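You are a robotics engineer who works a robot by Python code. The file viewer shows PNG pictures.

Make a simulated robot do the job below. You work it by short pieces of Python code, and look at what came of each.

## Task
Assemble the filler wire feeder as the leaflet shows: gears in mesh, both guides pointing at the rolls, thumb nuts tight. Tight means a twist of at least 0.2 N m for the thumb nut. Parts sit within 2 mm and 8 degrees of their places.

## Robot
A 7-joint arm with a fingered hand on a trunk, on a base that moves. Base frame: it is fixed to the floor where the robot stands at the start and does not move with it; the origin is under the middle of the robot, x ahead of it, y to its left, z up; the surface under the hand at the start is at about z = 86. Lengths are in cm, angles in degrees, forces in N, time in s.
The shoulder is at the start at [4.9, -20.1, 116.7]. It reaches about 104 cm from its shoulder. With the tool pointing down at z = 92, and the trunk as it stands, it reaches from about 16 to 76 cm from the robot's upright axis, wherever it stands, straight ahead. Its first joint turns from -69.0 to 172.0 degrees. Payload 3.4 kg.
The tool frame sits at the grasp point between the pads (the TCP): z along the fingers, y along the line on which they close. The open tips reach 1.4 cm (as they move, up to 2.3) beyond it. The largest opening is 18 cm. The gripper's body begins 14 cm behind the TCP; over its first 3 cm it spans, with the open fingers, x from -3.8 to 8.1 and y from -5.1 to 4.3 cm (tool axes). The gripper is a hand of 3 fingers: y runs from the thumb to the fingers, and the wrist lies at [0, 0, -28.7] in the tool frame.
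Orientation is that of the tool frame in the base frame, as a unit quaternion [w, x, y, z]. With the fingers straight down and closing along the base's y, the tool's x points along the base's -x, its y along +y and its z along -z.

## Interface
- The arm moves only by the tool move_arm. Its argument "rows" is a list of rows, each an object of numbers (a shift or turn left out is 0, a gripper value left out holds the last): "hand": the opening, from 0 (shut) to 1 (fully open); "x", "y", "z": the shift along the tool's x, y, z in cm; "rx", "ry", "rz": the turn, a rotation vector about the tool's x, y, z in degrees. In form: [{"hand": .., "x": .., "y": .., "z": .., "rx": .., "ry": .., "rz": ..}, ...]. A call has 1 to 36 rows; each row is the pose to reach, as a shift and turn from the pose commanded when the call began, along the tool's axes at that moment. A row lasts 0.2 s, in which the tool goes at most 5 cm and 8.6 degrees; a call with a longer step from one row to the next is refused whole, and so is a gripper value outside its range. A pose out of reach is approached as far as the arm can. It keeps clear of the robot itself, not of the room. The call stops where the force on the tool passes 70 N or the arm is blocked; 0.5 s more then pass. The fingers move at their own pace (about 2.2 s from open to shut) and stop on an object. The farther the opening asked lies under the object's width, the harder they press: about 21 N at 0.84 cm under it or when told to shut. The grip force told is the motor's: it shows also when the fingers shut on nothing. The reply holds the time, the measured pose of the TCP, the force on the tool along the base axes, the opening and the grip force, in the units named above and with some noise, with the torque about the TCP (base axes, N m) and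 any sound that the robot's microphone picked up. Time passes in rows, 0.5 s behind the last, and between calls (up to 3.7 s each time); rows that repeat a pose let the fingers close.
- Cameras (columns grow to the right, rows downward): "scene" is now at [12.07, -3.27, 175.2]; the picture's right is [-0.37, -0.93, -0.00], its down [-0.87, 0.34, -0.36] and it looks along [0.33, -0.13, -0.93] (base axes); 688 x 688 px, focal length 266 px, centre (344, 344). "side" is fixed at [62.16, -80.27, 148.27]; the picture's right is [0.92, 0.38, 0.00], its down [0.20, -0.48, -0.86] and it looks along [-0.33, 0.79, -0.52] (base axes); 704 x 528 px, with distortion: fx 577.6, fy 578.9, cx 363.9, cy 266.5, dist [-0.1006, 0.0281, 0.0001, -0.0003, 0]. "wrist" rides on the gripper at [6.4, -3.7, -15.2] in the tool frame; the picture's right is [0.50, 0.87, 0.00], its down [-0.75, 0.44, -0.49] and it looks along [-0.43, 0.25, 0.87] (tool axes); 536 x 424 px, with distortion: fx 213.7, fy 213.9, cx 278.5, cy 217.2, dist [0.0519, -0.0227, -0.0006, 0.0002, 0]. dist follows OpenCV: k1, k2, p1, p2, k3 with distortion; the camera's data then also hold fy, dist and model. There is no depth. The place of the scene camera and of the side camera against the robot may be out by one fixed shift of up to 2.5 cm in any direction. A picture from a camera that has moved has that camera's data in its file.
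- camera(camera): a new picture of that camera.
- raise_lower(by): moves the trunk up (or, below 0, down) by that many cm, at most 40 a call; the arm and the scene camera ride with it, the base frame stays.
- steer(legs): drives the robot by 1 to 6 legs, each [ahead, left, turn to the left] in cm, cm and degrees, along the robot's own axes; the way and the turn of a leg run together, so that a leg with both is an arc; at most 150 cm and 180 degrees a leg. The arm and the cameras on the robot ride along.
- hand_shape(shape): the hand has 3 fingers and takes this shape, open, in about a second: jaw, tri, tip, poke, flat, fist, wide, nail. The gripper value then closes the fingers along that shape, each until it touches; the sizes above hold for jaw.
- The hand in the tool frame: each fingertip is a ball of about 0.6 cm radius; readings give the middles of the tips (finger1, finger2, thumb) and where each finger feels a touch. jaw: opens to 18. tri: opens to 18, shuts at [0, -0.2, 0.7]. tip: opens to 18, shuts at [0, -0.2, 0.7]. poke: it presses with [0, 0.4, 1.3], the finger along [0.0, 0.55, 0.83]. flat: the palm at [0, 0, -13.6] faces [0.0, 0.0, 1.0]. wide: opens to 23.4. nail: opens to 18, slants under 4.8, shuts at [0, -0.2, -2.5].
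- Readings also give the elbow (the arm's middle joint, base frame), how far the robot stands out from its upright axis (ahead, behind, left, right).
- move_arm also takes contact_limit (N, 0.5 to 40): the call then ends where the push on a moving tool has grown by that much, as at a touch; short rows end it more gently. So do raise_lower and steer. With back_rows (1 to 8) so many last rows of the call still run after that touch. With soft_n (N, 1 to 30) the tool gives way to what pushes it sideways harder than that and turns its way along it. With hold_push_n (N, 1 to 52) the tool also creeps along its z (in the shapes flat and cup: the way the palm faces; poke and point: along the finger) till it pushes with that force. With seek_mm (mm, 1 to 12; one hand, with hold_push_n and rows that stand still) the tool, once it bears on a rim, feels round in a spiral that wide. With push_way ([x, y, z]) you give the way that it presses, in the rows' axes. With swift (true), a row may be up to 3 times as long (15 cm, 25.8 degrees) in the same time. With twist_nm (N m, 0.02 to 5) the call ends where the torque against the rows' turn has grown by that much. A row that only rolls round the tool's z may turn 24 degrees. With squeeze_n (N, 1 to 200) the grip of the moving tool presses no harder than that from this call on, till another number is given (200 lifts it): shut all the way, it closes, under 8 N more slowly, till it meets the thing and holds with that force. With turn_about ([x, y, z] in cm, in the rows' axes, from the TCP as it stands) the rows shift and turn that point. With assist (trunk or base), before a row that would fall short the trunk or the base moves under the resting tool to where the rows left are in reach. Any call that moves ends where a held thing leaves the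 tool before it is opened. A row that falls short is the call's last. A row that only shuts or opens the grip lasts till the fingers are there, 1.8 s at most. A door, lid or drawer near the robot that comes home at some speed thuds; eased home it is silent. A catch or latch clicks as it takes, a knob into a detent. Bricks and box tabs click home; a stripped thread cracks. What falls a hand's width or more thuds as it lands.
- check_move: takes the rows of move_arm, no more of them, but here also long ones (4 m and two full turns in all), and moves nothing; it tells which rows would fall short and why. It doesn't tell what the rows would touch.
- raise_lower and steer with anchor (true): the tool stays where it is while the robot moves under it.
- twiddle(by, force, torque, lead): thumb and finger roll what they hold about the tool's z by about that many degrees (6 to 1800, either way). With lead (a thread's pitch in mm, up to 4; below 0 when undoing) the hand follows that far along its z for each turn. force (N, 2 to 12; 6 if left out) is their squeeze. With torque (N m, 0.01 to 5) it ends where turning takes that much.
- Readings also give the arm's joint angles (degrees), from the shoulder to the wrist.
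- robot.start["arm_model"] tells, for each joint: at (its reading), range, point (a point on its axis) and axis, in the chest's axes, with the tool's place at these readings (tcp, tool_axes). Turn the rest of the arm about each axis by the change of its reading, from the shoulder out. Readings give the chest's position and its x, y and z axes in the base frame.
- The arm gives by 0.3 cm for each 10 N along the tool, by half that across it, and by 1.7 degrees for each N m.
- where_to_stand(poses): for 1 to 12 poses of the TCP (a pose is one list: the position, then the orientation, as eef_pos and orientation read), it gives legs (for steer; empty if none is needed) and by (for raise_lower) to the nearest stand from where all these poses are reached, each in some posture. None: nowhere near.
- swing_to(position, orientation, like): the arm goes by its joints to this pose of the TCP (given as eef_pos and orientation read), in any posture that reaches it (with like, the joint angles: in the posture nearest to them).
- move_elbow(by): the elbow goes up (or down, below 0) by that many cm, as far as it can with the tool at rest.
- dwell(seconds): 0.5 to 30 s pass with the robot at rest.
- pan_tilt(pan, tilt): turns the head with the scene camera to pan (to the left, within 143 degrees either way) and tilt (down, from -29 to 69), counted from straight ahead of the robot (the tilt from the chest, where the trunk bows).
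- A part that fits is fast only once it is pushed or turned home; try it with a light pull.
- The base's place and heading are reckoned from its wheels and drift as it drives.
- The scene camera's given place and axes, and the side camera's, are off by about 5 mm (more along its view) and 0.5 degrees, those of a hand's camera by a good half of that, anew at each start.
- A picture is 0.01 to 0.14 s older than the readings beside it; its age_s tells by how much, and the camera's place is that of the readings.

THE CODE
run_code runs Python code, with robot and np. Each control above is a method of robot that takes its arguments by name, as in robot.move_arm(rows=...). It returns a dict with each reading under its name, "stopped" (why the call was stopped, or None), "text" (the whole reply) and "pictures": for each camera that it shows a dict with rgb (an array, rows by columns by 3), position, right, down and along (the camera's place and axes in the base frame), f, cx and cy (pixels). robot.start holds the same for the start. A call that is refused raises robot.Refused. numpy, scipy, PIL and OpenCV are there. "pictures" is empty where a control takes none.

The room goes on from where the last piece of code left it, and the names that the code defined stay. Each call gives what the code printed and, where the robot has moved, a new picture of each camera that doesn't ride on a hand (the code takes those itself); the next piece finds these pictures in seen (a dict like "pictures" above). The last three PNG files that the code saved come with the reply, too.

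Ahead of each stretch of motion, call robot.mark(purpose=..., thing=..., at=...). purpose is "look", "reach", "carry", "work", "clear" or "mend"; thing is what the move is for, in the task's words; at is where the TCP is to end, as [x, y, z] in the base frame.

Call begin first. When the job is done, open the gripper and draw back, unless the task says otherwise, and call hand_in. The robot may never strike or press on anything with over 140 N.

Request:
begin()

```text
The code runs in /workdir/runs/start0.
time_s: 0.0
eef_pos: [44.18, -28.25, 109.88]
orientation: [-0.001, 0.0, 1.0, 0.001]
contact_force: [-0.3, 1.1, -0.3]
moment: [0.0, -0.03, 0.0]
opening: 17.97
finger_force: 0.0
shape: jaw
fingertips: [[8.29, 4.84, 0.73], [-8.31, 4.86, 0.68], [-0.01, -9.62, 0.71]]
joint angles: [-9.5, 128.7, 38.5, 123.7, 130.7, -83.6, -40.4]
elbow: [14.03, -48.96, 140.73]
trunk travel left (down, up): [-27.5, 26.7]
robot x, y, heading: [0.24, -0.25, 0.2]
stands out: [53.4, 25.6, 23.8, 58.0]
chest position: [3.15, -0.58, 116.91]
chest axes: [[0.9952, 0.0005, -0.0981], [0.0, 1.0, 0.0048], [0.0981, -0.0047, 0.9952]]
head pan, tilt: [-21.5, 68.8]
at 0 s; pictures: scene, side
```

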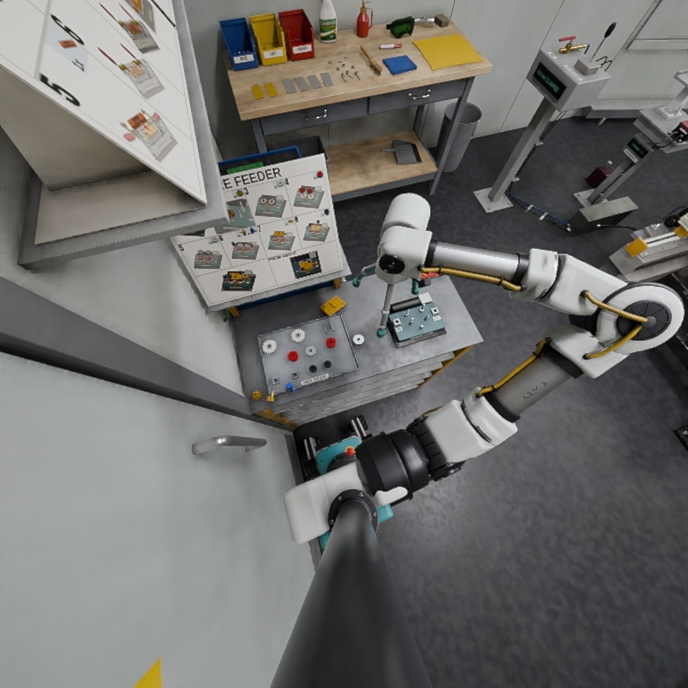

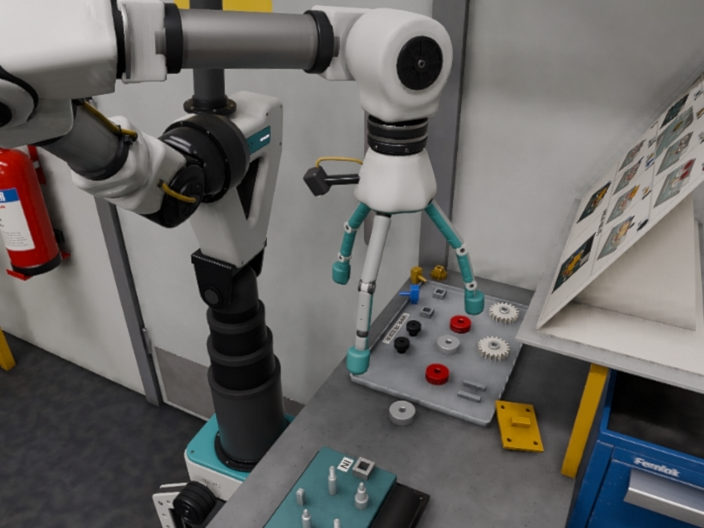

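```python
from PIL import Image
import cv2, json
print(robot.start.keys())
print(robot.start["arm_model"])
P={}
for c in ["scene","side","wrist"]:
    r=robot.camera(camera=c)
    p=r["pictures"][c]
    P[c]=p
    print(c,{k:v for k,v in p.items() if k!='rgb'})
def crop(p,box,s,name):
    im=Image.fromarray(p['rgb'] if isinstance(p,dict) else p).crop(box)
    im=im.resize((int(im.width*s),int(im.height*s)),Image.BICUBIC)
    im.save(name)
crop(P['scene'],(160,140,370,320),5,'a.png')
crop(P['scene'],(235,270,495,420),4,'b.png')
crop(P['wrist'],(0,0,536,424),2,'c.png')
```

```text
dict_keys(['stopped', 'text', 'time_s', 'eef_pos', 'orientation', 'contact_force', 'moment', 'opening', 'finger_force', 'shape', 'fingertips', 'joint angles', 'elbow', 'trunk travel left (down, up)', 'robot x, y, heading', 'stands out', 'chest position', 'chest axes', 'head pan, tilt', 'pictures', 'arm_model'])
{'at': [-9.55, 128.69, 38.5, 123.68, 130.7, -83.63, -40.42], 'range': [[-66.0, 170.0], [-23.0, 147.0], [-147.0, 147.0], [2.0, 144.0], [-164.0, 164.0], [-115.0, 115.0], [-172.0, 172.0]], 'point': [[1.71, -12.05, 0.1], [1.71, -19.54, 0.13], [2.88, -28.52, 7.29], [8.36, -48.21, 25.13], [17.56, -41.0, 26.8], [38.34, -27.04, 26.06], [38.89, -27.08, 20.58]], 'axis': [[-0.0005, -1.0, 0.0047], [-0.9865, 0.0012, 0.1635], [0.1018, -0.7777, 0.6204], [-0.5141, 0.4928, 0.7021], [0.6523, 0.7561, -0.0531], [0.7575, -0.6478, 0.0805], [0.0987, -0.0082, -0.9951]], 'slides': [False, False, False, False, False, False, False], 'tcp': [41.18, -27.27, -2.52], 'tool_axes': [[-0.9951, -0.0007, -0.0987], [0.0002, 1.0, -0.0083], [0.0987, -0.0082, -0.9951]]}
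scene {'position': array([ 12.07,  -3.27, 175.2 ]), 'right': array([-0.3671, -0.9302, -0.0035]), 'down': array([-0.8678,  0.3439, -0.3586]), 'along': array([ 0.3348, -0.1286, -0.9335]), 'f': 266.0, 'cx': 344.0, 'cy': 344.0, 'age_s': 0.02}
side {'position': array([ 62.16, -80.27, 148.27]), 'right': array([0.924 , 0.3823, 0.    ]), 'down': array([ 0.1974, -0.477 , -0.8564]), 'along': array([-0.3274,  0.7914, -0.5162]), 'f': 577.6, 'cx': 363.9, 'cy': 266.5, 'fy': 578.9, 'dist': array([-1.006e-01,  2.810e-02,  1.000e-04, -3.000e-04,  0.000e+00]), 'model': 'radial', 'age_s': 0.049}
wrist {'position': array([ 37.86, -31.93, 124.94]), 'right': array([-0.4997,  0.8662,  0.0034]), 'down': array([0.7553, 0.4337, 0.4913]), 'along': array([ 0.4241,  0.248 , -0.871 ]), 'f': 213.7, 'cx': 278.5, 'cy': 217.2, 'fy': 213.9, 'dist': array([ 0.0519, -0.0227, -0.0006,  0.0002,  0.    ]), 'model': 'radial', 'age_s': 0.016}
at 0 s; pictures: a.png, b.png, c.png
```

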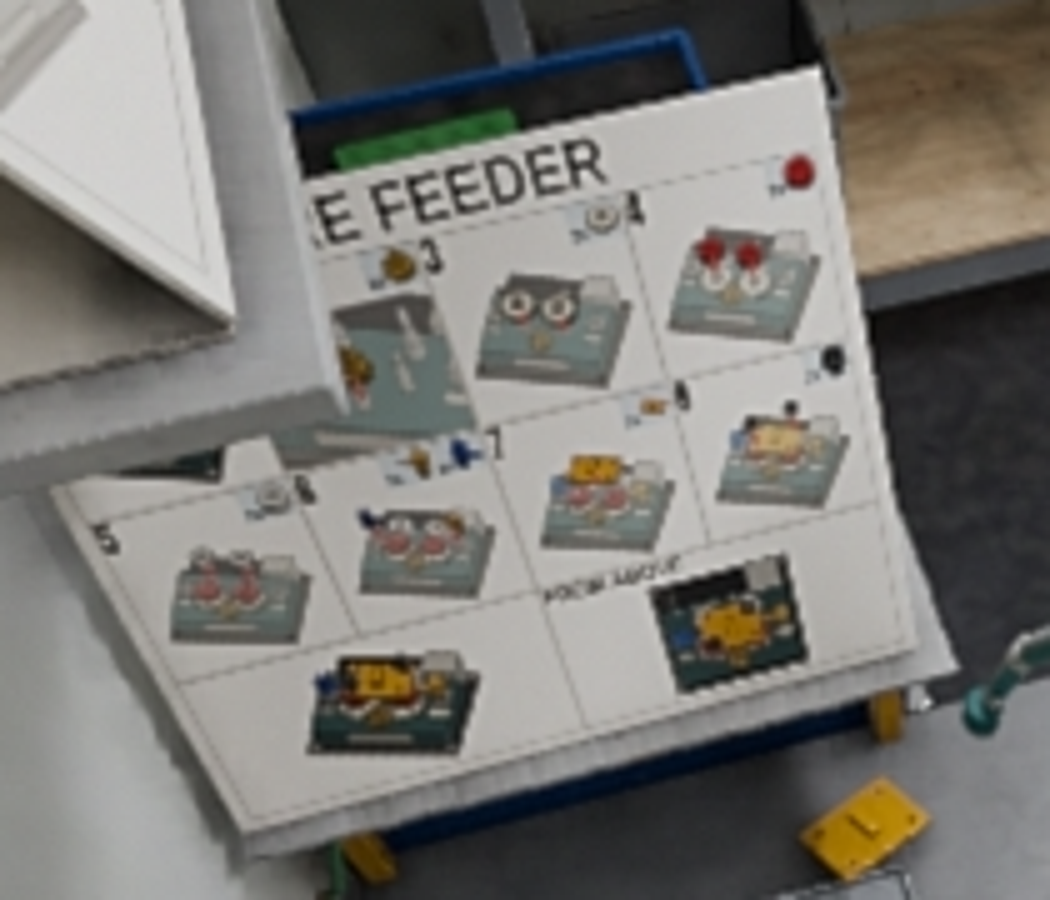

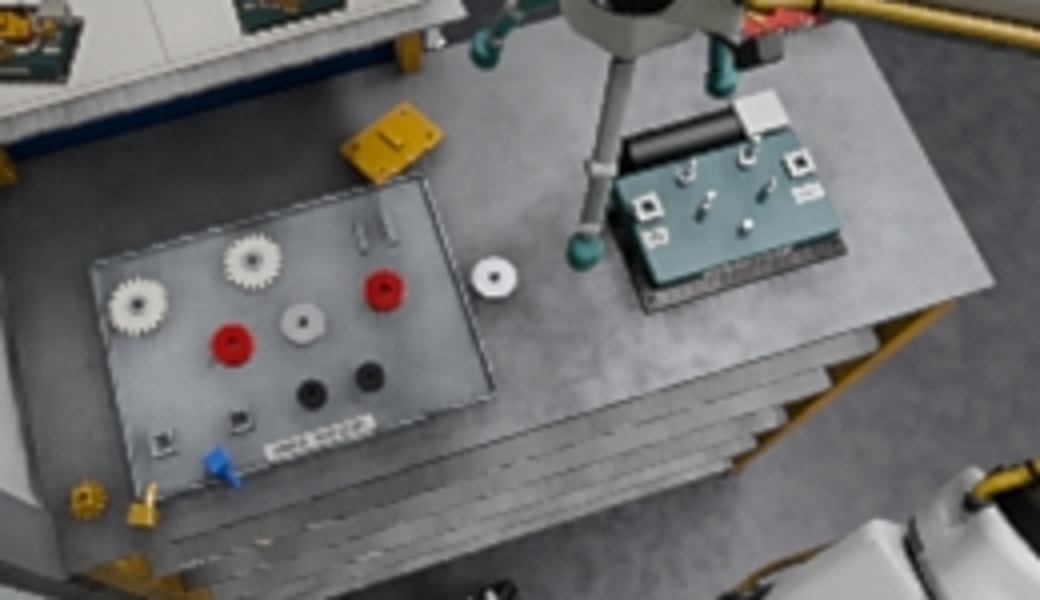

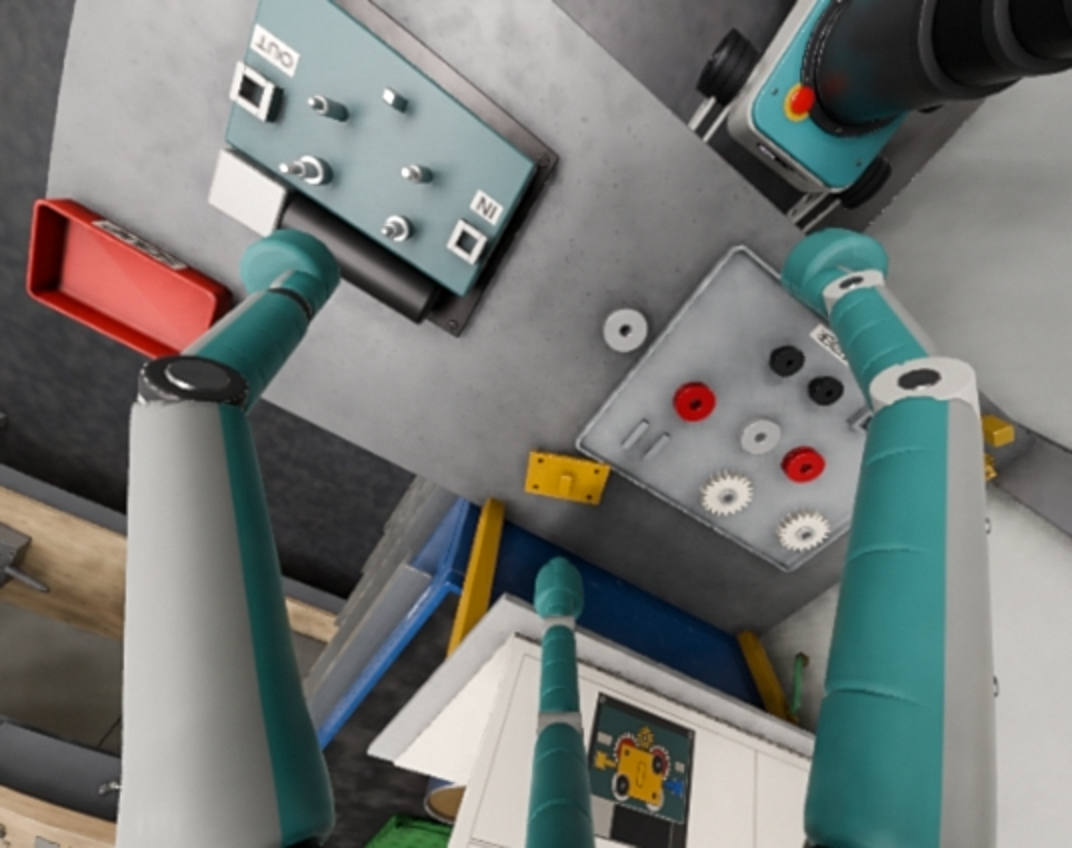

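```python
crop(P['scene'],(0,0,240,280),4,'a.png')
crop(P['side'],(340,250,560,470),5,'b.png')
crop(P['side'],(520,60,704,340),4,'c.png')
```

```text
at 0 s; pictures: a.png, b.png, c.png
```

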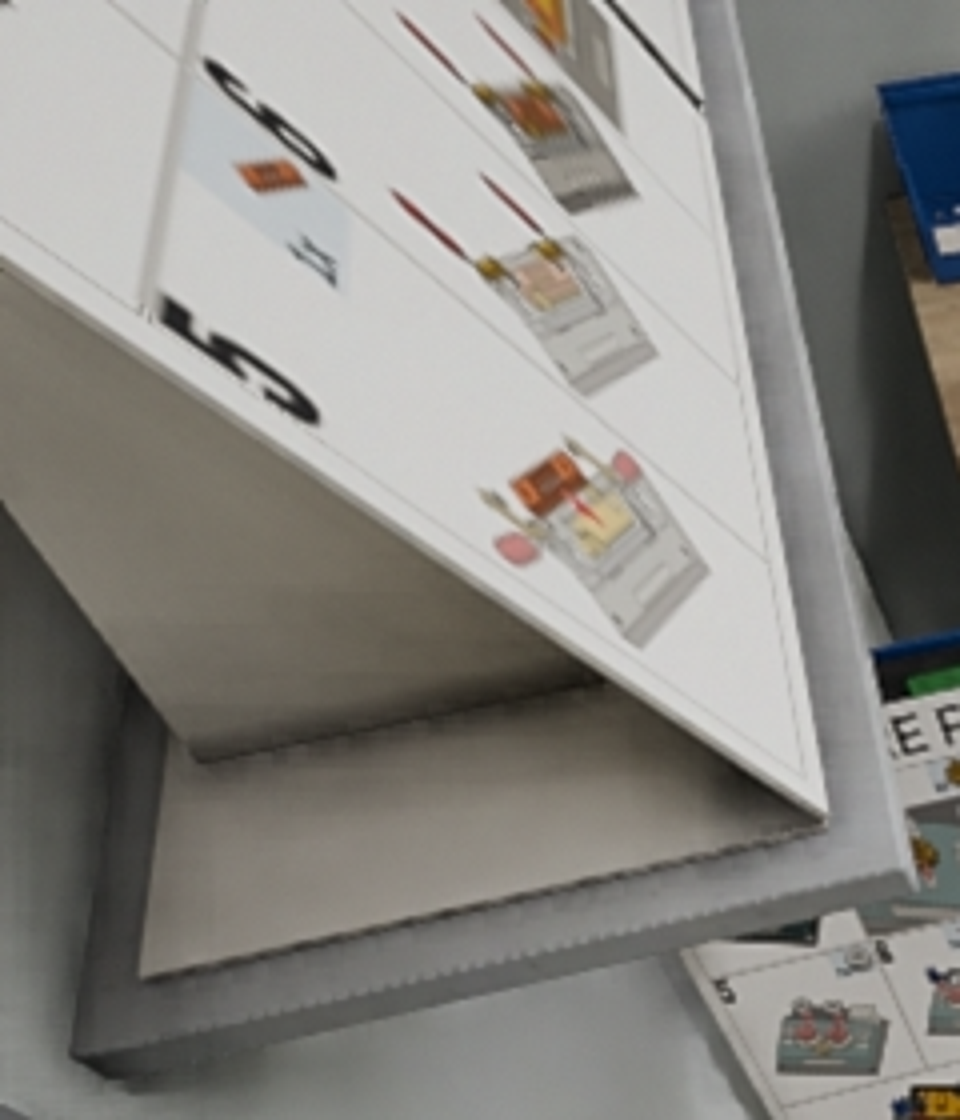

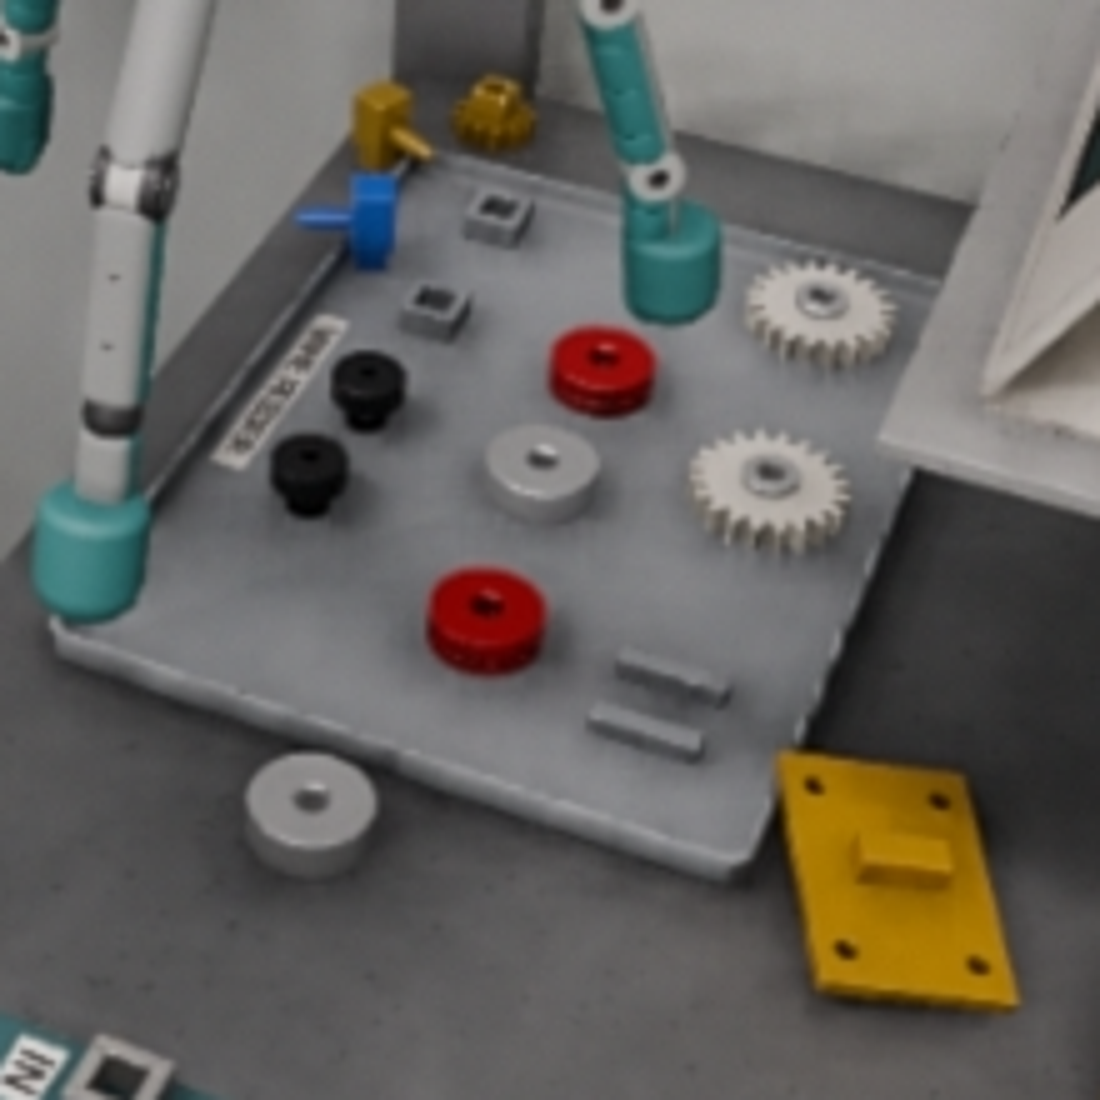

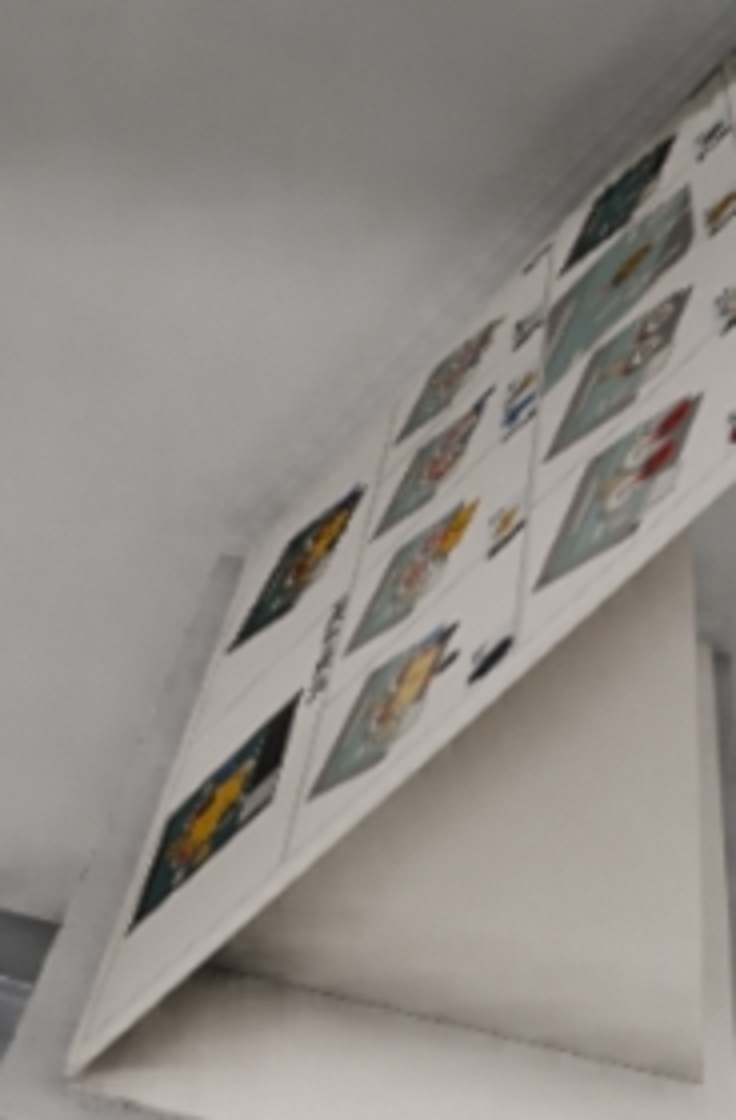

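```python
from scipy.spatial.transform import Rotation as Rot
np.set_printoptions(precision=2,suppress=True,linewidth=150)
def KD(p):
    K=np.array([[p['f'],0,p['cx']],[0,p.get('fy',p['f']),p['cy']],[0,0,1.]])
    D=np.array(p.get('dist',np.zeros(5)),float)
    return K,D
def camR(p):
    R=np.array([p['right'],p['down'],p['along']],float).T
    u,s,vt=np.linalg.svd(R); return u@vt
def ray(p,uv):
    K,D=KD(p)
    n=cv2.undistortPointsIter(np.array([[uv]],float),K,D,None,None,(3,50,1e-9))[0,0]
    d=camR(p)@np.array([n[0],n[1],1.]); return np.array(p['position'],float),d/np.linalg.norm(d)
def onz(p,uv,z):
    o,d=ray(p,uv); return o+d*(z-o[2])/d[2]
def proj(p,X):
    K,D=KD(p); X=np.atleast_2d(np.array(X,float))
    Xc=(X-p['position'])@camR(p)
    x=Xc[:,0]/Xc[:,2]; y=Xc[:,1]/Xc[:,2]; r2=x*x+y*y
    k=1+D[0]*r2+D[1]*r2**2+D[4]*r2**3
    xd=x*k+2*D[2]*x*y+D[3]*(r2+2*x*x); yd=y*k+D[2]*(r2+2*y*y)+2*D[3]*x*y
    return np.stack([K[0,0]*xd+K[0,2],K[1,1]*yd+K[1,2]],1)
def tri(obs):
    A=np.zeros((3,3));b=np.zeros(3);rs=[]
    for p,uv in obs:
        o,d=ray(p,uv);M=np.eye(3)-np.outer(d,d);A+=M;b+=M@o;rs.append((o,M))
    X=np.linalg.solve(A,b)
    return X,[float(np.linalg.norm(M@(X-o))) for o,M in rs]
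S,D_,W=P['scene'],P['side'],P['wrist']
print('leaf BR',tri([(S,(342.6,270)),(D_,(538.7,328.7)),(W,(257.5,317.5))]))
pts={'roll_out':((235+494/4,270+277/4),(340+311/5,250+797/5),(625/2,330/2)),
'red1':((235+384/4,270+290/4),(340+486/5,250+603/5),(695/2,403/2)),
'red2':((235+232/4,270+343/4),(340+603/5,250+358/5),(804/2,466/2)),
'gear1':((235+252/4,270+261/4),(340+769/5,250+471/5),(728/2,495/2)),
'gear2':((235+138/4,270+304/4),(340+822/5,250+294/5),(806/2,533/2)),
'roll_in':((235+303/4,270+323/4),(340+543/5,250+457/5),(761/2,437/2)),
'nut1':((235+370/4,270+376/4),(340+309/5,250+456/5),(788/2,361/2)),
'nut2':((235+312/4,270+394/4),(340+368/5,250+371/5),(826/2,391/2)),
}
for k,(a,b,c) in pts.items():
    print(k,tri([(S,a),(D_,b)]),tri([(S,a),(W,c)]),tri([(D_,b),(W,c)]))
for n,uv in dict(BL=(160+245/5,140+835/5),BR=(342.6,270),TR=(160+820/5,140+68/5)).items():
    print(n,ray(S,uv))
print('shelf corner', ray(S,(228,222)))
```

```text
leaf BR (array([ 60.44, -21.59, 106.57]), [0.6650430556790587, 0.11891460057404235, 0.5952670766233763])
roll_out (array([ 43.74, -21.01,  86.39]), [0.038225914414725407, 0.03822591441472866]) (array([ 44.01, -21.03,  86.08]), [0.20224611988000843, 0.20224611988001093]) (array([ 43.97, -21.22,  86.75]), [0.14088804185067075, 0.14088804185067577])
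red1 (array([ 46.13, -11.29,  86.8 ]), [0.12324676699888933, 0.1232467669988882]) (array([ 46.31, -11.28,  86.88]), [0.31432555172291154, 0.31432555172292487]) (array([ 46.42, -11.46,  87.19]), [0.16648747853648635, 0.16648747853647164])
red2 (array([46.34,  2.83, 86.85]), [0.10866769436628011, 0.10866769436626646]) (array([46.35,  2.8 , 87.35]), [0.29256533114583155, 0.29256533114584526]) (array([46.56,  2.91, 87.1 ]), [0.22308511294654207, 0.22308511294654673])
gear1 (array([53.17, -1.21, 86.77]), [0.11919834793891862, 0.11919834793891258]) (array([53.2 , -1.25, 87.15]), [0.3040356517911524, 0.30403565179116887]) (array([53.39, -1.34, 87.16]), [0.18672636447745966, 0.18672636447745622])
gear2 (array([52.88,  9.48, 87.  ]), [0.15281544172978476, 0.1528154417297756]) (array([52.73,  9.35, 87.7 ]), [0.3013960121504777, 0.3013960121504645]) (array([53.09,  9.69, 87.24]), [0.24056707480957487, 0.24056707480957956])
roll_in (array([45.83, -3.54, 86.89]), [0.1524568257624261, 0.15245682576242695]) (array([45.85, -3.54, 87.45]), [0.35540271787827893, 0.3554027178782759]) (array([46.11, -3.36, 87.1 ]), [0.24243670831575106, 0.2424367083157488])
nut1 (array([38.79, -7.34, 87.65]), [0.07454969280744714, 0.07454969280746565]) (array([38.85, -7.3 , 87.91]), [0.20933515614803433, 0.20933515614801818]) (array([38.94, -7.15, 87.66]), [0.1490821575175252, 0.1490821575175252])
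nut2 (array([39.13, -2.18, 87.71]), [0.10822334908531384, 0.10822334908530824]) (array([39.23, -2.15, 87.88]), [0.25875678897836435, 0.25875678897835586]) (array([39.36, -2.21, 87.93]), [0.15063052795015636, 0.15063052795014858])
BL (array([ 12.07,  -3.27, 175.2 ]), array([ 0.57,  0.26, -0.78]))
BR (array([ 12.07,  -3.27, 175.2 ]), array([ 0.56, -0.21, -0.8 ]))
TR (array([ 12.07,  -3.27, 175.2 ]), array([ 0.8 , -0.25, -0.55]))
shelf corner (array([ 12.07,  -3.27, 175.2 ]), array([ 0.75,  0.1 , -0.65]))
at 0 s; pictures: none, as the robot has not moved
```

```python
for uv in [(294,432),(300,480),(313,565)]: print('floor/door',onz(S,uv,0))
for uv in [(235+992/4,270+287/4),(235+860/4,270+25/4),(235+62/4,270+573/4),(235+10/4,270+200/4)]: print('table',onz(S,uv,85.3))
def ony(p,uv,y):
    o,d=ray(p,uv); return o+d*(y-o[1])/d[1]
for y in (20,22,24,26):
    a=ony(S,(19,262),y); print(y,a,onz(S,(225,217),a[2]),onz(S,(180,0),a[2]))
print('pinion',tri([(S,(235+88/4,270+497/4)),(D_,(340+497/5,250+95/5))]))
print('brass',tri([(S,(235+143/4,270+513/4)),(D_,(340+383/5,250+95/5))]))
print('blue',tri([(S,(235+218/4,270+464/4)),(D_,(340+373/5,250+182/5))]))
print('cover',tri([(S,(235+393/4,270+141/4)),(D_,(340+905/5,250+848/5)),(W,(566/2,487/2))]))
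print('door handle',[ony(S,(265,441),y) for y in (14,16,18)],[ony(S,(196,449),y) for y in (20,22)])
crop(P['side'],(240,420,460,528),5,'a.png')
crop(P['wrist'],(90,0,290,175),5,'b.png')
crop(P['wrist'],(280,335,370,424),10,'c.png')
```

```text
floor/door [31.51 23.39  0.  ]
floor/door [ 4.51 28.29  0.  ]
floor/door [-36.81  34.52   0.  ]
table [ 26.56 -62.82  85.3 ]
table [ 55.71 -65.81  85.3 ]
table [32.92 21.96 85.3 ]
table [68.03 17.99 85.3 ]
20 [ 39.18  20.   154.08] [ 37.43   0.15 154.08] [ 88.12  -3.26 154.08]
22 [ 41.51  22.   152.26] [ 39.61   0.45 152.26] [ 94.66  -3.26 152.26]
24 [ 43.84  24.   150.45] [ 41.79   0.74 150.45] [101.2   -3.26 150.45]
26 [ 46.18  26.   148.63] [ 43.97   1.04 148.63] [107.73  -3.26 148.63]
pinion (array([37.87, 18.  , 87.26]), [0.23455227958163652, 0.23455227958163888])
brass (array([34.41, 13.76, 88.88]), [0.12710067240068293, 0.1271006724006678])
blue (array([36.05,  6.97, 89.23]), [0.2813894389396349, 0.281389438939644])
cover (array([ 60.48, -17.36,  87.32]), [0.8146170440791307, 0.11333120725198872, 0.7604889559412775])
door handle [array([ 20.12,  14.  , 107.95]), array([ 21.06,  16.  , 100.17]), array([21.99, 18.  , 92.38])] [array([ 20.78,  20.  , 127.61]), array([ 21.53,  22.  , 123.52])]
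at 0 s; pictures: a.png, b.png, c.png
```

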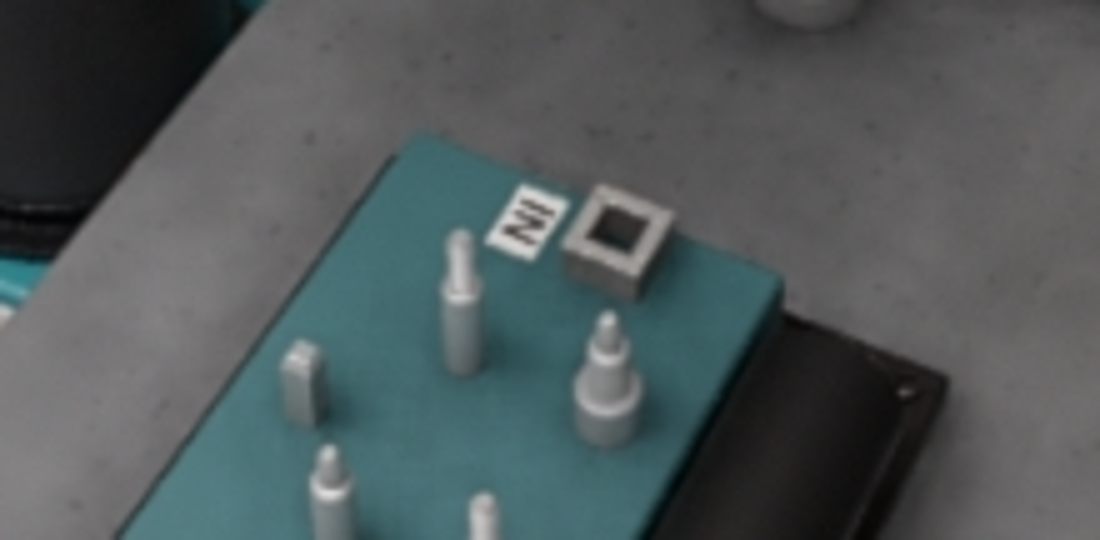

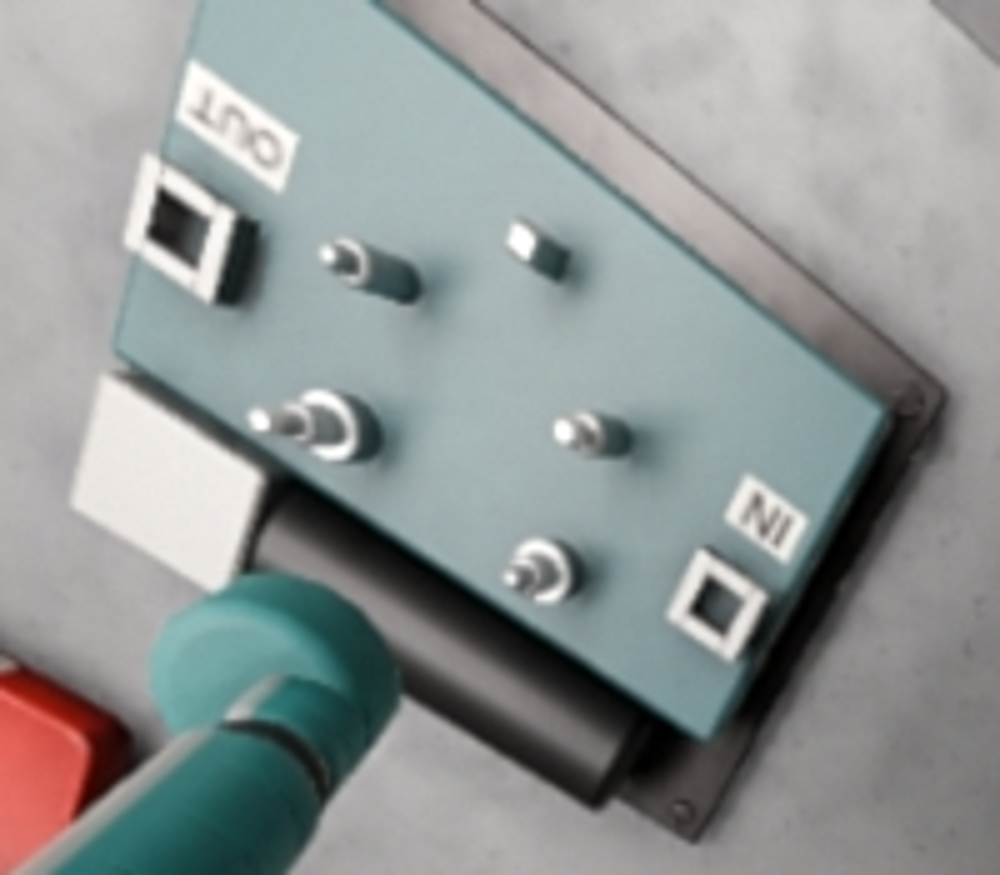

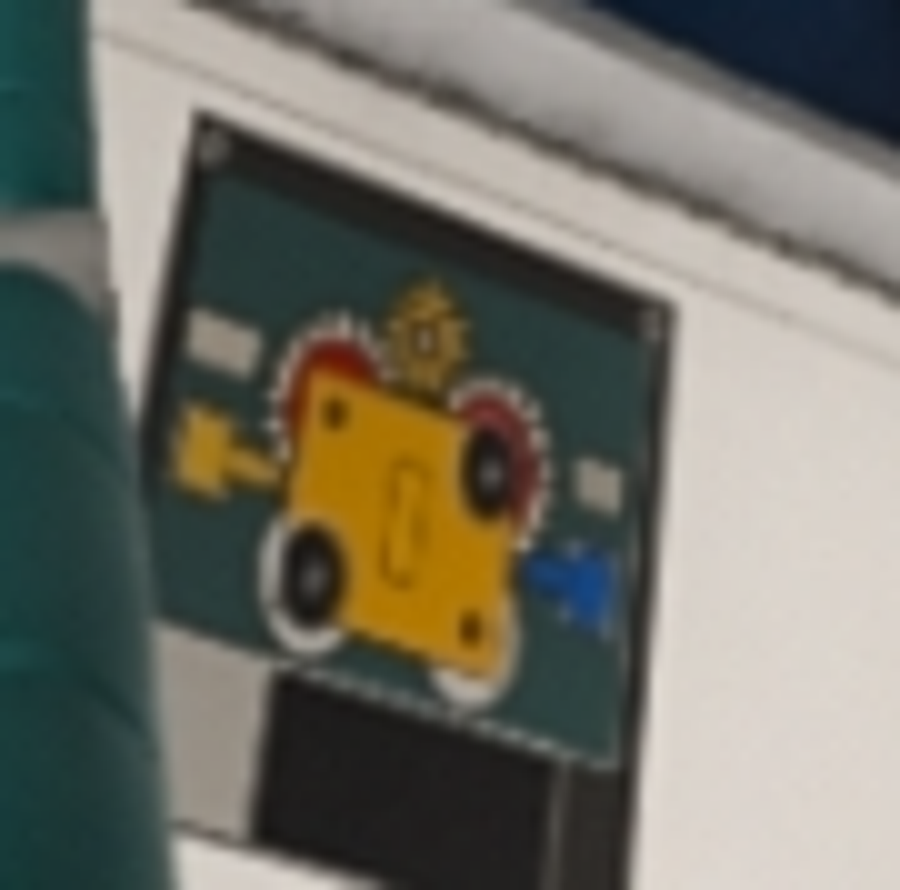

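```python
def w5(x,y): return (90+(x+.5)/5-.5,(y+.5)/5-.5)
def d5(x,y): return (240+(x+.5)/5-.5,420+(y+.5)/5-.5)
feat={'sq_top':((521,238),(302,350)),'FL_top':((566,432),(460,238)),'FR_top':((331,252),(329,453)),'BL_top':((513,577),(609,319)),'BR_top':((259,420),(484,499)),
'IN':((716,603),(619,226)),'corner_FL':((890,410),(418,132)),'corner_BL':((706,742),(783,277)),'FL_bot':((611,438),(462,360)),'BL_bot':((556,570),(607,425)),'screw':((684,808),(906,390))}
for k,(a,b) in feat.items(): print(k,tri([(W,w5(*a)),(D_,d5(*b))]))
print('OUT',onz(W,w5(182,228),91.3))
ft=np.array(robot.start['fingertips'])
def Rq(q): return Rot.from_quat([q[1],q[2],q[3],q[0]]).as_matrix()
R0=Rq(robot.start['orientation']);p0=np.array(robot.start['eef_pos'])
tips=p0+ft@R0.T
print(proj(W,tips),proj(D_,tips))
im=cv2.resize(D_['rgb'],None,fx=4,fy=4,interpolation=cv2.INTER_CUBIC)
for u in proj(D_,tips): cv2.circle(im,tuple(((u+.5)*4).astype(int)),int(0.6*577/65*4),(255,0,0),1)
Image.fromarray(im[400:1600,1150:2050]).save('a.png')
im=np.rot90(W['rgb'][90:190,0:130],2); crop(im,(0,0,130,100),7,'b.png')
```

```text
sq_top (array([ 38.72, -43.07,  91.87]), [0.003170655294332524, 0.0031706552943303263])
FL_top (array([ 41.61, -40.25,  94.04]), [0.06302899851771644, 0.06302899851771229])
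FR_top (array([ 41.15, -46.25,  93.36]), [0.0022078726261327377, 0.0022078726261273223])
BL_top (array([ 45.48, -40.54,  93.36]), [0.05668301429708463, 0.05668301429707901])
BR_top (array([ 45.09, -46.53,  94.26]), [0.03731188632651366, 0.0373118863265167])
IN (array([ 43.82, -36.  ,  90.77]), [0.03453961334345623, 0.03453961334346963])
corner_FL (array([ 37.2 , -33.93,  89.15]), [0.014201099894576817, 0.014201099894566601])
corner_BL (array([ 47.84, -34.85,  89.45]), [0.10978174415661232, 0.10978174415661844])
FL_bot (array([ 41.6 , -40.33,  89.68]), [0.1144706482139278, 0.11447064821391464])
BL_bot (array([ 45.52, -40.59,  89.55]), [0.13166187460234816, 0.13166187460235693])
screw (array([ 51.17, -34.83,  86.61]), [0.06644396900035811, 0.06644396900036913])
OUT [ 42.71 -50.41  91.3 ]
[[399.16 136.7 ]
 [278.86 285.62]
 [156.86 136.26]] [[344.03 275.7 ]
 [471.69 303.83]
 [360.06 360.71]]
at 0 s; pictures: a.png, b.png
```

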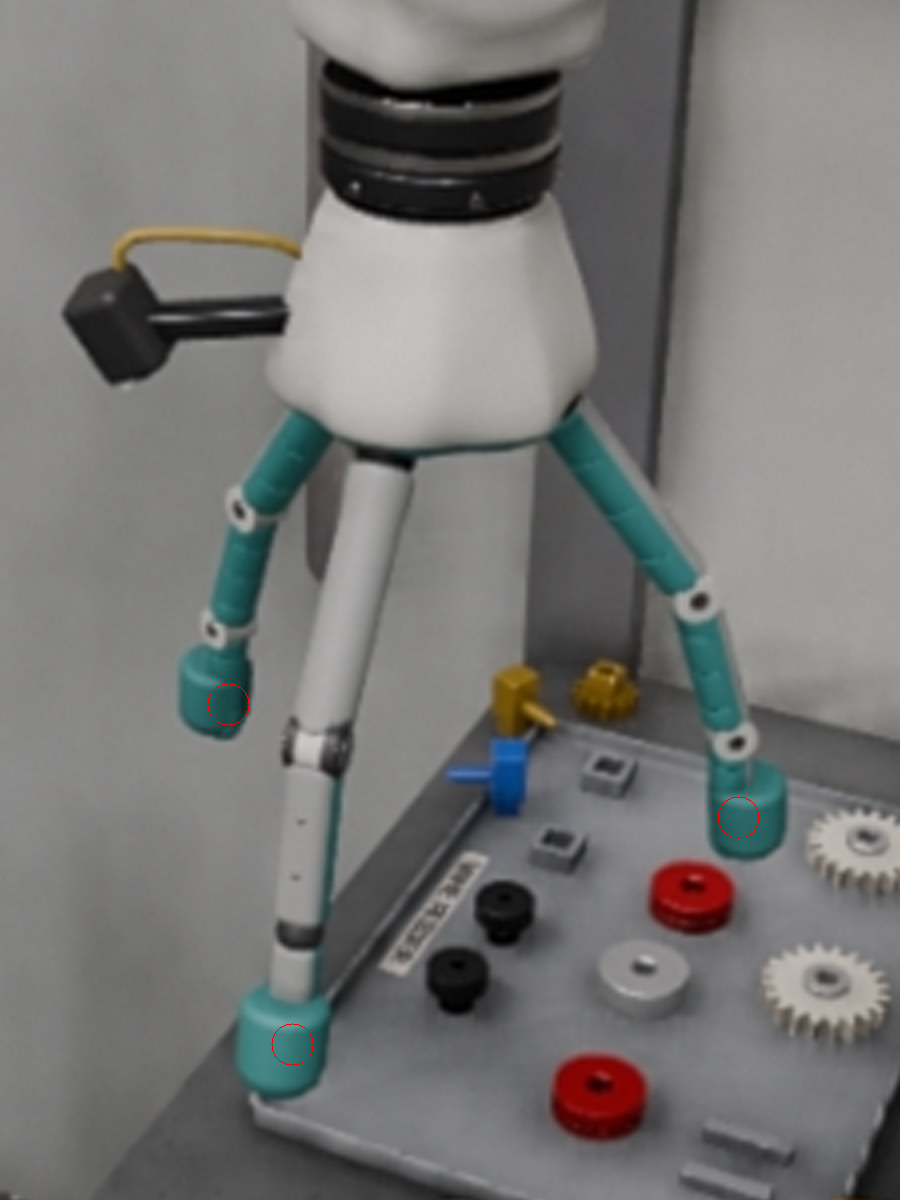

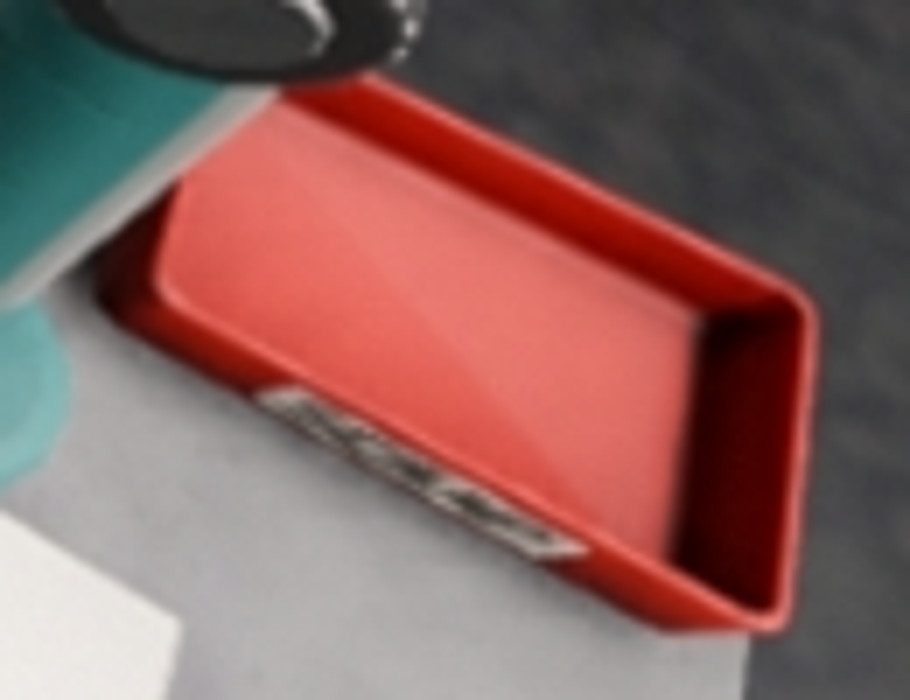

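```python
crop(S,(290,240,370,330),10,'a.png')
crop(D_,(480,290,704,528),4,'b.png')
crop(W,(170,210,420,400),4,'c.png')
```

```text
at 0 s; pictures: a.png, b.png, c.png
```

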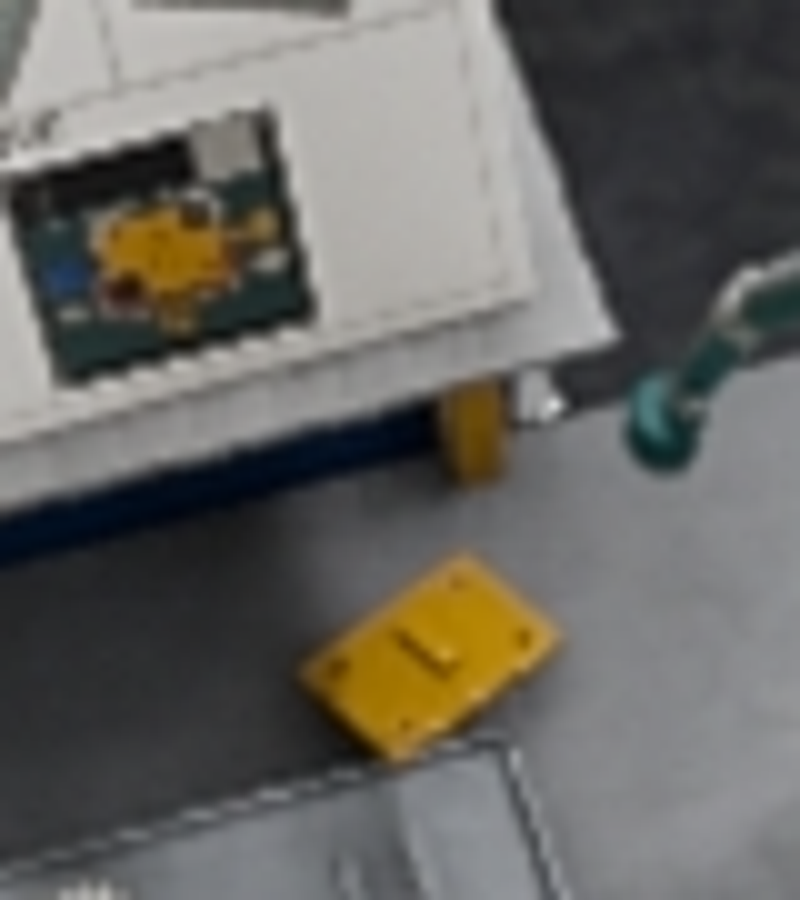

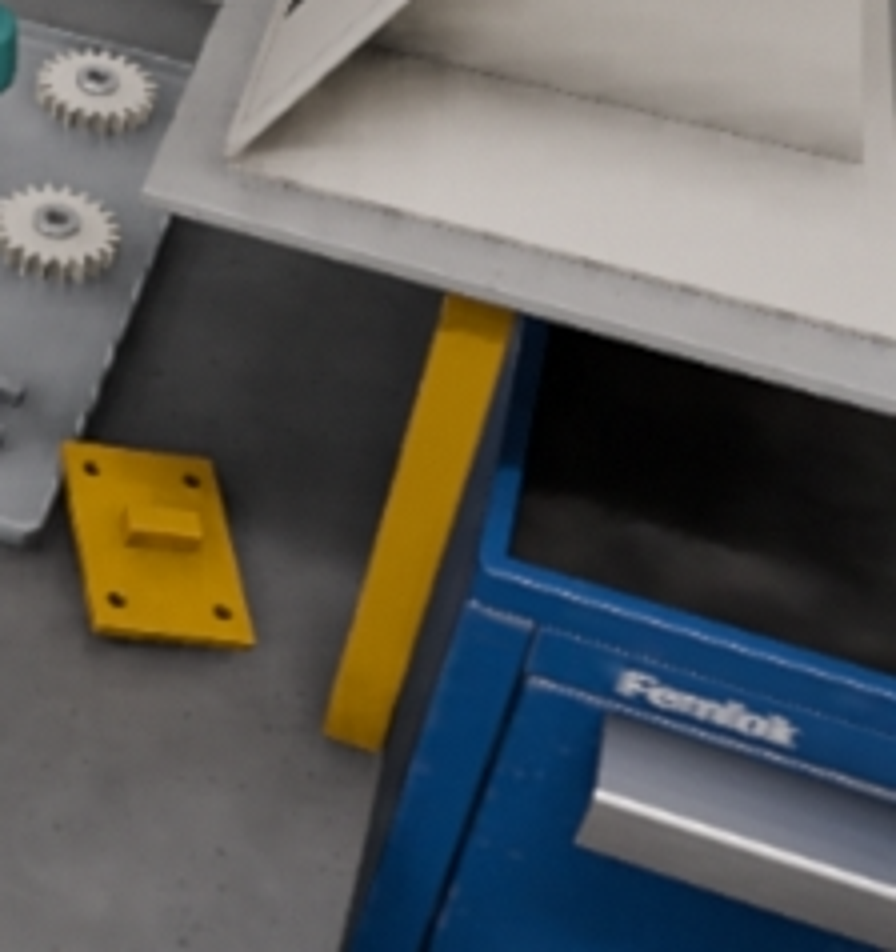

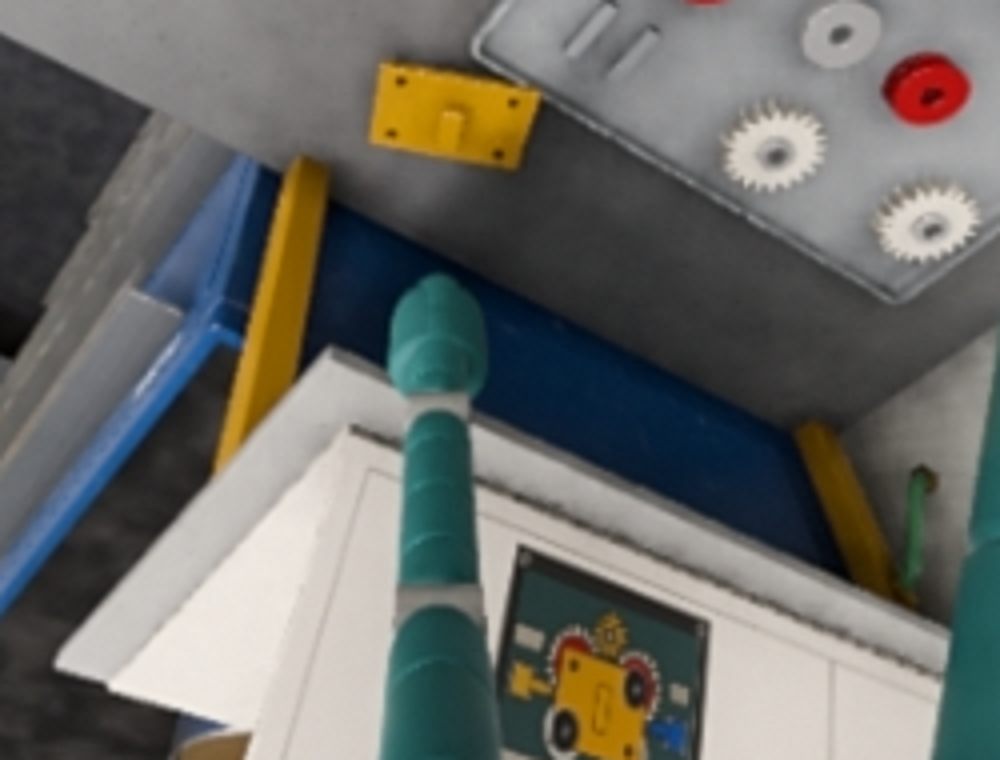

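```python
def un(box,s): return lambda x,y:(box[0]+(x+.5)/s-.5,box[1]+(y+.5)/s-.5)
a=un((290,240),10);b=un((480,290),4);c=un((170,210),4)
X,_=tri([(D_,b(143,192)),(W,c(331,352))]);print('shelf corner',X,_,tri([(S,a(620,337)),(D_,b(143,192)),(W,c(331,352))]))
print('edge',onz(W,c(945,632),X[2]),onz(D_,b(222,5),X[2]),onz(D_,b(890,395),X[2]),onz(W,c(55,663),X[2]))
for k,(u,v,w) in dict(h1=((91,468),(513,103),(406,725)),h2=((191,481),(498,153),(336,666)),h3=((222,611),(392,133),(458,582)),h4=((117,600),(401,80),(524,637))).items():
    print(k,tri([(D_,b(*u)),(W,c(*v))]),tri([(S,a(*w)),(D_,b(*u)),(W,c(*v))])[0])
print('rib',tri([(D_,b(163,516)),(W,c(452,131))]))
print('post',onz(D_,b(325,735),85.7),onz(W,c(302,158),85.7),onz(W,c(800,428),85.7), 'table/wall',onz(W,c(845,432),85.7),onz(W,c(990,330),85.7))
d=un((340,250),5)
print('wall',onz(D_,d(540,97),85.7),onz(D_,d(955,203),85.7),'frame',onz(D_,d(395,72),85.7),onz(D_,d(535,100),85.7))
print('table front',onz(D_,d(350,145),85.7),onz(D_,d(0,560),85.7))
```

```text
shelf corner [ 58.29 -23.89 106.39] [0.20023172395194408, 0.20023172395196168] (array([ 58.19, -23.72, 106.17]), [0.3470231245419444, 0.10619397427951828, 0.3943518848173688])
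edge [ 60.58   4.6  106.39] [ 58.93 -13.17 106.39] [ 78.71 -25.52 106.39] [ 80.39 -25.31 106.39]
h1 (array([ 57.69, -15.69,  87.44]), [0.23861019835525166, 0.23861019835527048]) [ 57.68 -15.4   87.04]
h2 (array([ 61.24, -14.36,  86.85]), [0.2377394777359521, 0.2377394777359413]) [ 61.3  -13.96  86.37]
h3 (array([ 63.28, -19.94,  86.43]), [0.197667923818667, 0.19766792381866533]) [ 63.3  -19.63  86.  ]
h4 (array([ 59.74, -21.3 ,  86.92]), [0.16239252126406856, 0.16239252126406678]) [ 59.76 -21.01  86.51]
rib (array([ 60.58, -17.72,  87.95]), [0.18950806019533067, 0.18950806019533756])
post [ 67.27 -23.69  85.7 ] [ 68.06 -23.2   85.7 ] [71.95 17.36 85.7 ] table/wall [70.68 20.32 85.7 ] [58.38 21.17 85.7 ]
wall [39.01 21.4  85.7 ] [56.46 19.9  85.7 ] frame [32.78 21.02 85.7 ] [38.88 21.09 85.7 ]
table front [32.86 14.81 85.7 ] [ 30.38 -13.95  85.7 ]
at 0 s; pictures: none, as the robot has not moved
```

```python
from scipy.spatial.transform import Slerp
RN=np.diag([-1.,1,-1])
def rv(v): return Rot.from_rotvec(np.radians(v)).as_matrix()
def ori(yaw=0,tilt=(0,0,0)): return rv(tilt)@rv([0,0,yaw])@RN
ST={'r':robot.start}
def pose(r=None):
    r=r or ST['r']; return np.array(r['eef_pos'],float),Rq(r['orientation'])
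ST['cmd']=pose(); ST['hand']=1.0
def mkrows(wps,step=4.0,astep=7.0,start=None,ease=True,minrows=1):
    """wps: list of (pos,R,hand or None). Smooth path; corners rounded."""
    p0,R0=start or ST['cmd']
    Ps=[p0]+[np.array(w[0],float) for w in wps]; Rs=[R0]+[w[1] for w in wps]
    Hs=[ST['hand']]
    for w in wps: Hs.append(Hs[-1] if len(w)<3 or w[2] is None else w[2])
    L=[0]
    for i in range(1,len(Ps)):
        L.append(L[-1]+max(np.linalg.norm(Ps[i]-Ps[i-1])/step,np.degrees(Rot.from_matrix(Rs[i-1].T@Rs[i]).magnitude())/astep,1e-3))
    L=np.array(L); sl=Slerp(L,Rot.from_matrix(Rs))
    n=max(minrows,int(np.ceil(L[-1]))+(1 if ease and L[-1]>1.5 else 0))
    w=np.ones(n)
    if ease and n>=3: w[0]=w[-1]=0.5
    s=np.cumsum(w)/w.sum()*L[-1]; rows=[]
    for t in s:
        t=min(t,L[-1]); p=np.array([np.interp(t,L,[q[k] for q in Ps]) for k in range(3)]); R=sl(t).as_matrix()
        d=R0.T@(p-p0); r=np.degrees(Rot.from_matrix(R0.T@R).as_rotvec())
        row=dict(x=d[0],y=d[1],z=d[2],rx=r[0],ry=r[1],rz=r[2])
        if any(len(w_)>2 and w_[2] is not None for w_ in wps): row['hand']=float(np.interp(t,L,Hs))
        rows.append({k:round(float(v),4) for k,v in row.items()})
    return rows,Hs[-1]
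def brief(r):
    p,R=pose(r); e=np.degrees(Rot.from_matrix(R@ST['cmd'][1].T).as_rotvec())
    print('t',r['time_s'],'pos',p,'err',p-ST['cmd'][0],'angerr',e,'F',r['contact_force'],'M',r['moment'],'open',r['opening'],'grip',r['finger_force'],'stopped',r['stopped'])
def go(wps,step=4.0,astep=7.0,hold=0,minrows=1,verbose=False,**kw):
    rows,h=mkrows(wps,step,astep,minrows=minrows); rows=rows+[rows[-1]]*hold
    r=robot.move_arm(rows=rows,**kw); ST['r']=r; ST['hand']=h
    ST['cmd']=(np.array(wps[-1][0],float),wps[-1][1]); brief(r)
    if r['stopped'] or verbose: print(r['text'])
    if r['stopped']: ST['cmd']=pose(r)
    return r
def chk(wps,**k):
    rows,_=mkrows(wps,**k); r=robot.check_move(rows=rows[:36]); print(len(rows),r['text'])
LOG=[]
def snap(c='wrist',n=1):
    ps=[robot.camera(camera=c) for i in range(n)]
    p=dict(ps[-1]['pictures'][c]); p['rgb']=np.mean([q['pictures'][c]['rgb'] for q in ps],0).round().astype(np.uint8)
    p['tool']=pose(); p['cam']=c; p['tips']=ST['r'].get('fingertips'); LOG.append(p); return p
Rlook=ori(-30,(0,-35,0)); print(Rlook[:,2], Rlook@np.array([-0.43,0.25,0.87]))
chk([((46,-14,113),ori(-15,(0,-18,0))),((52,2,113.5),Rlook)])
r=robot.camera(camera='wrist'); print(r['text']); print(r.keys())
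```

```text
[ 0.57  0.   -0.82] [ 0.91  0.   -0.43]
9 would fall short: row 8, 9 (row 8: joint 2 at its end (1 is at the shoulder); short by 2.0 cm and 3.0 degrees; another posture of the arm reaches the last pose; with assist the robot looks for a place from which the rows are in reach)
fingertips at the last pose, as now bent (base frame): [[48.3, 10.4, 110.2], [60.1, 2.1, 118.5], [48.3, -6.3, 110.3]]
taken
dict_keys(['stopped', 'text', 'taken', 'pictures'])
at 0 s; pictures: scene, side
```

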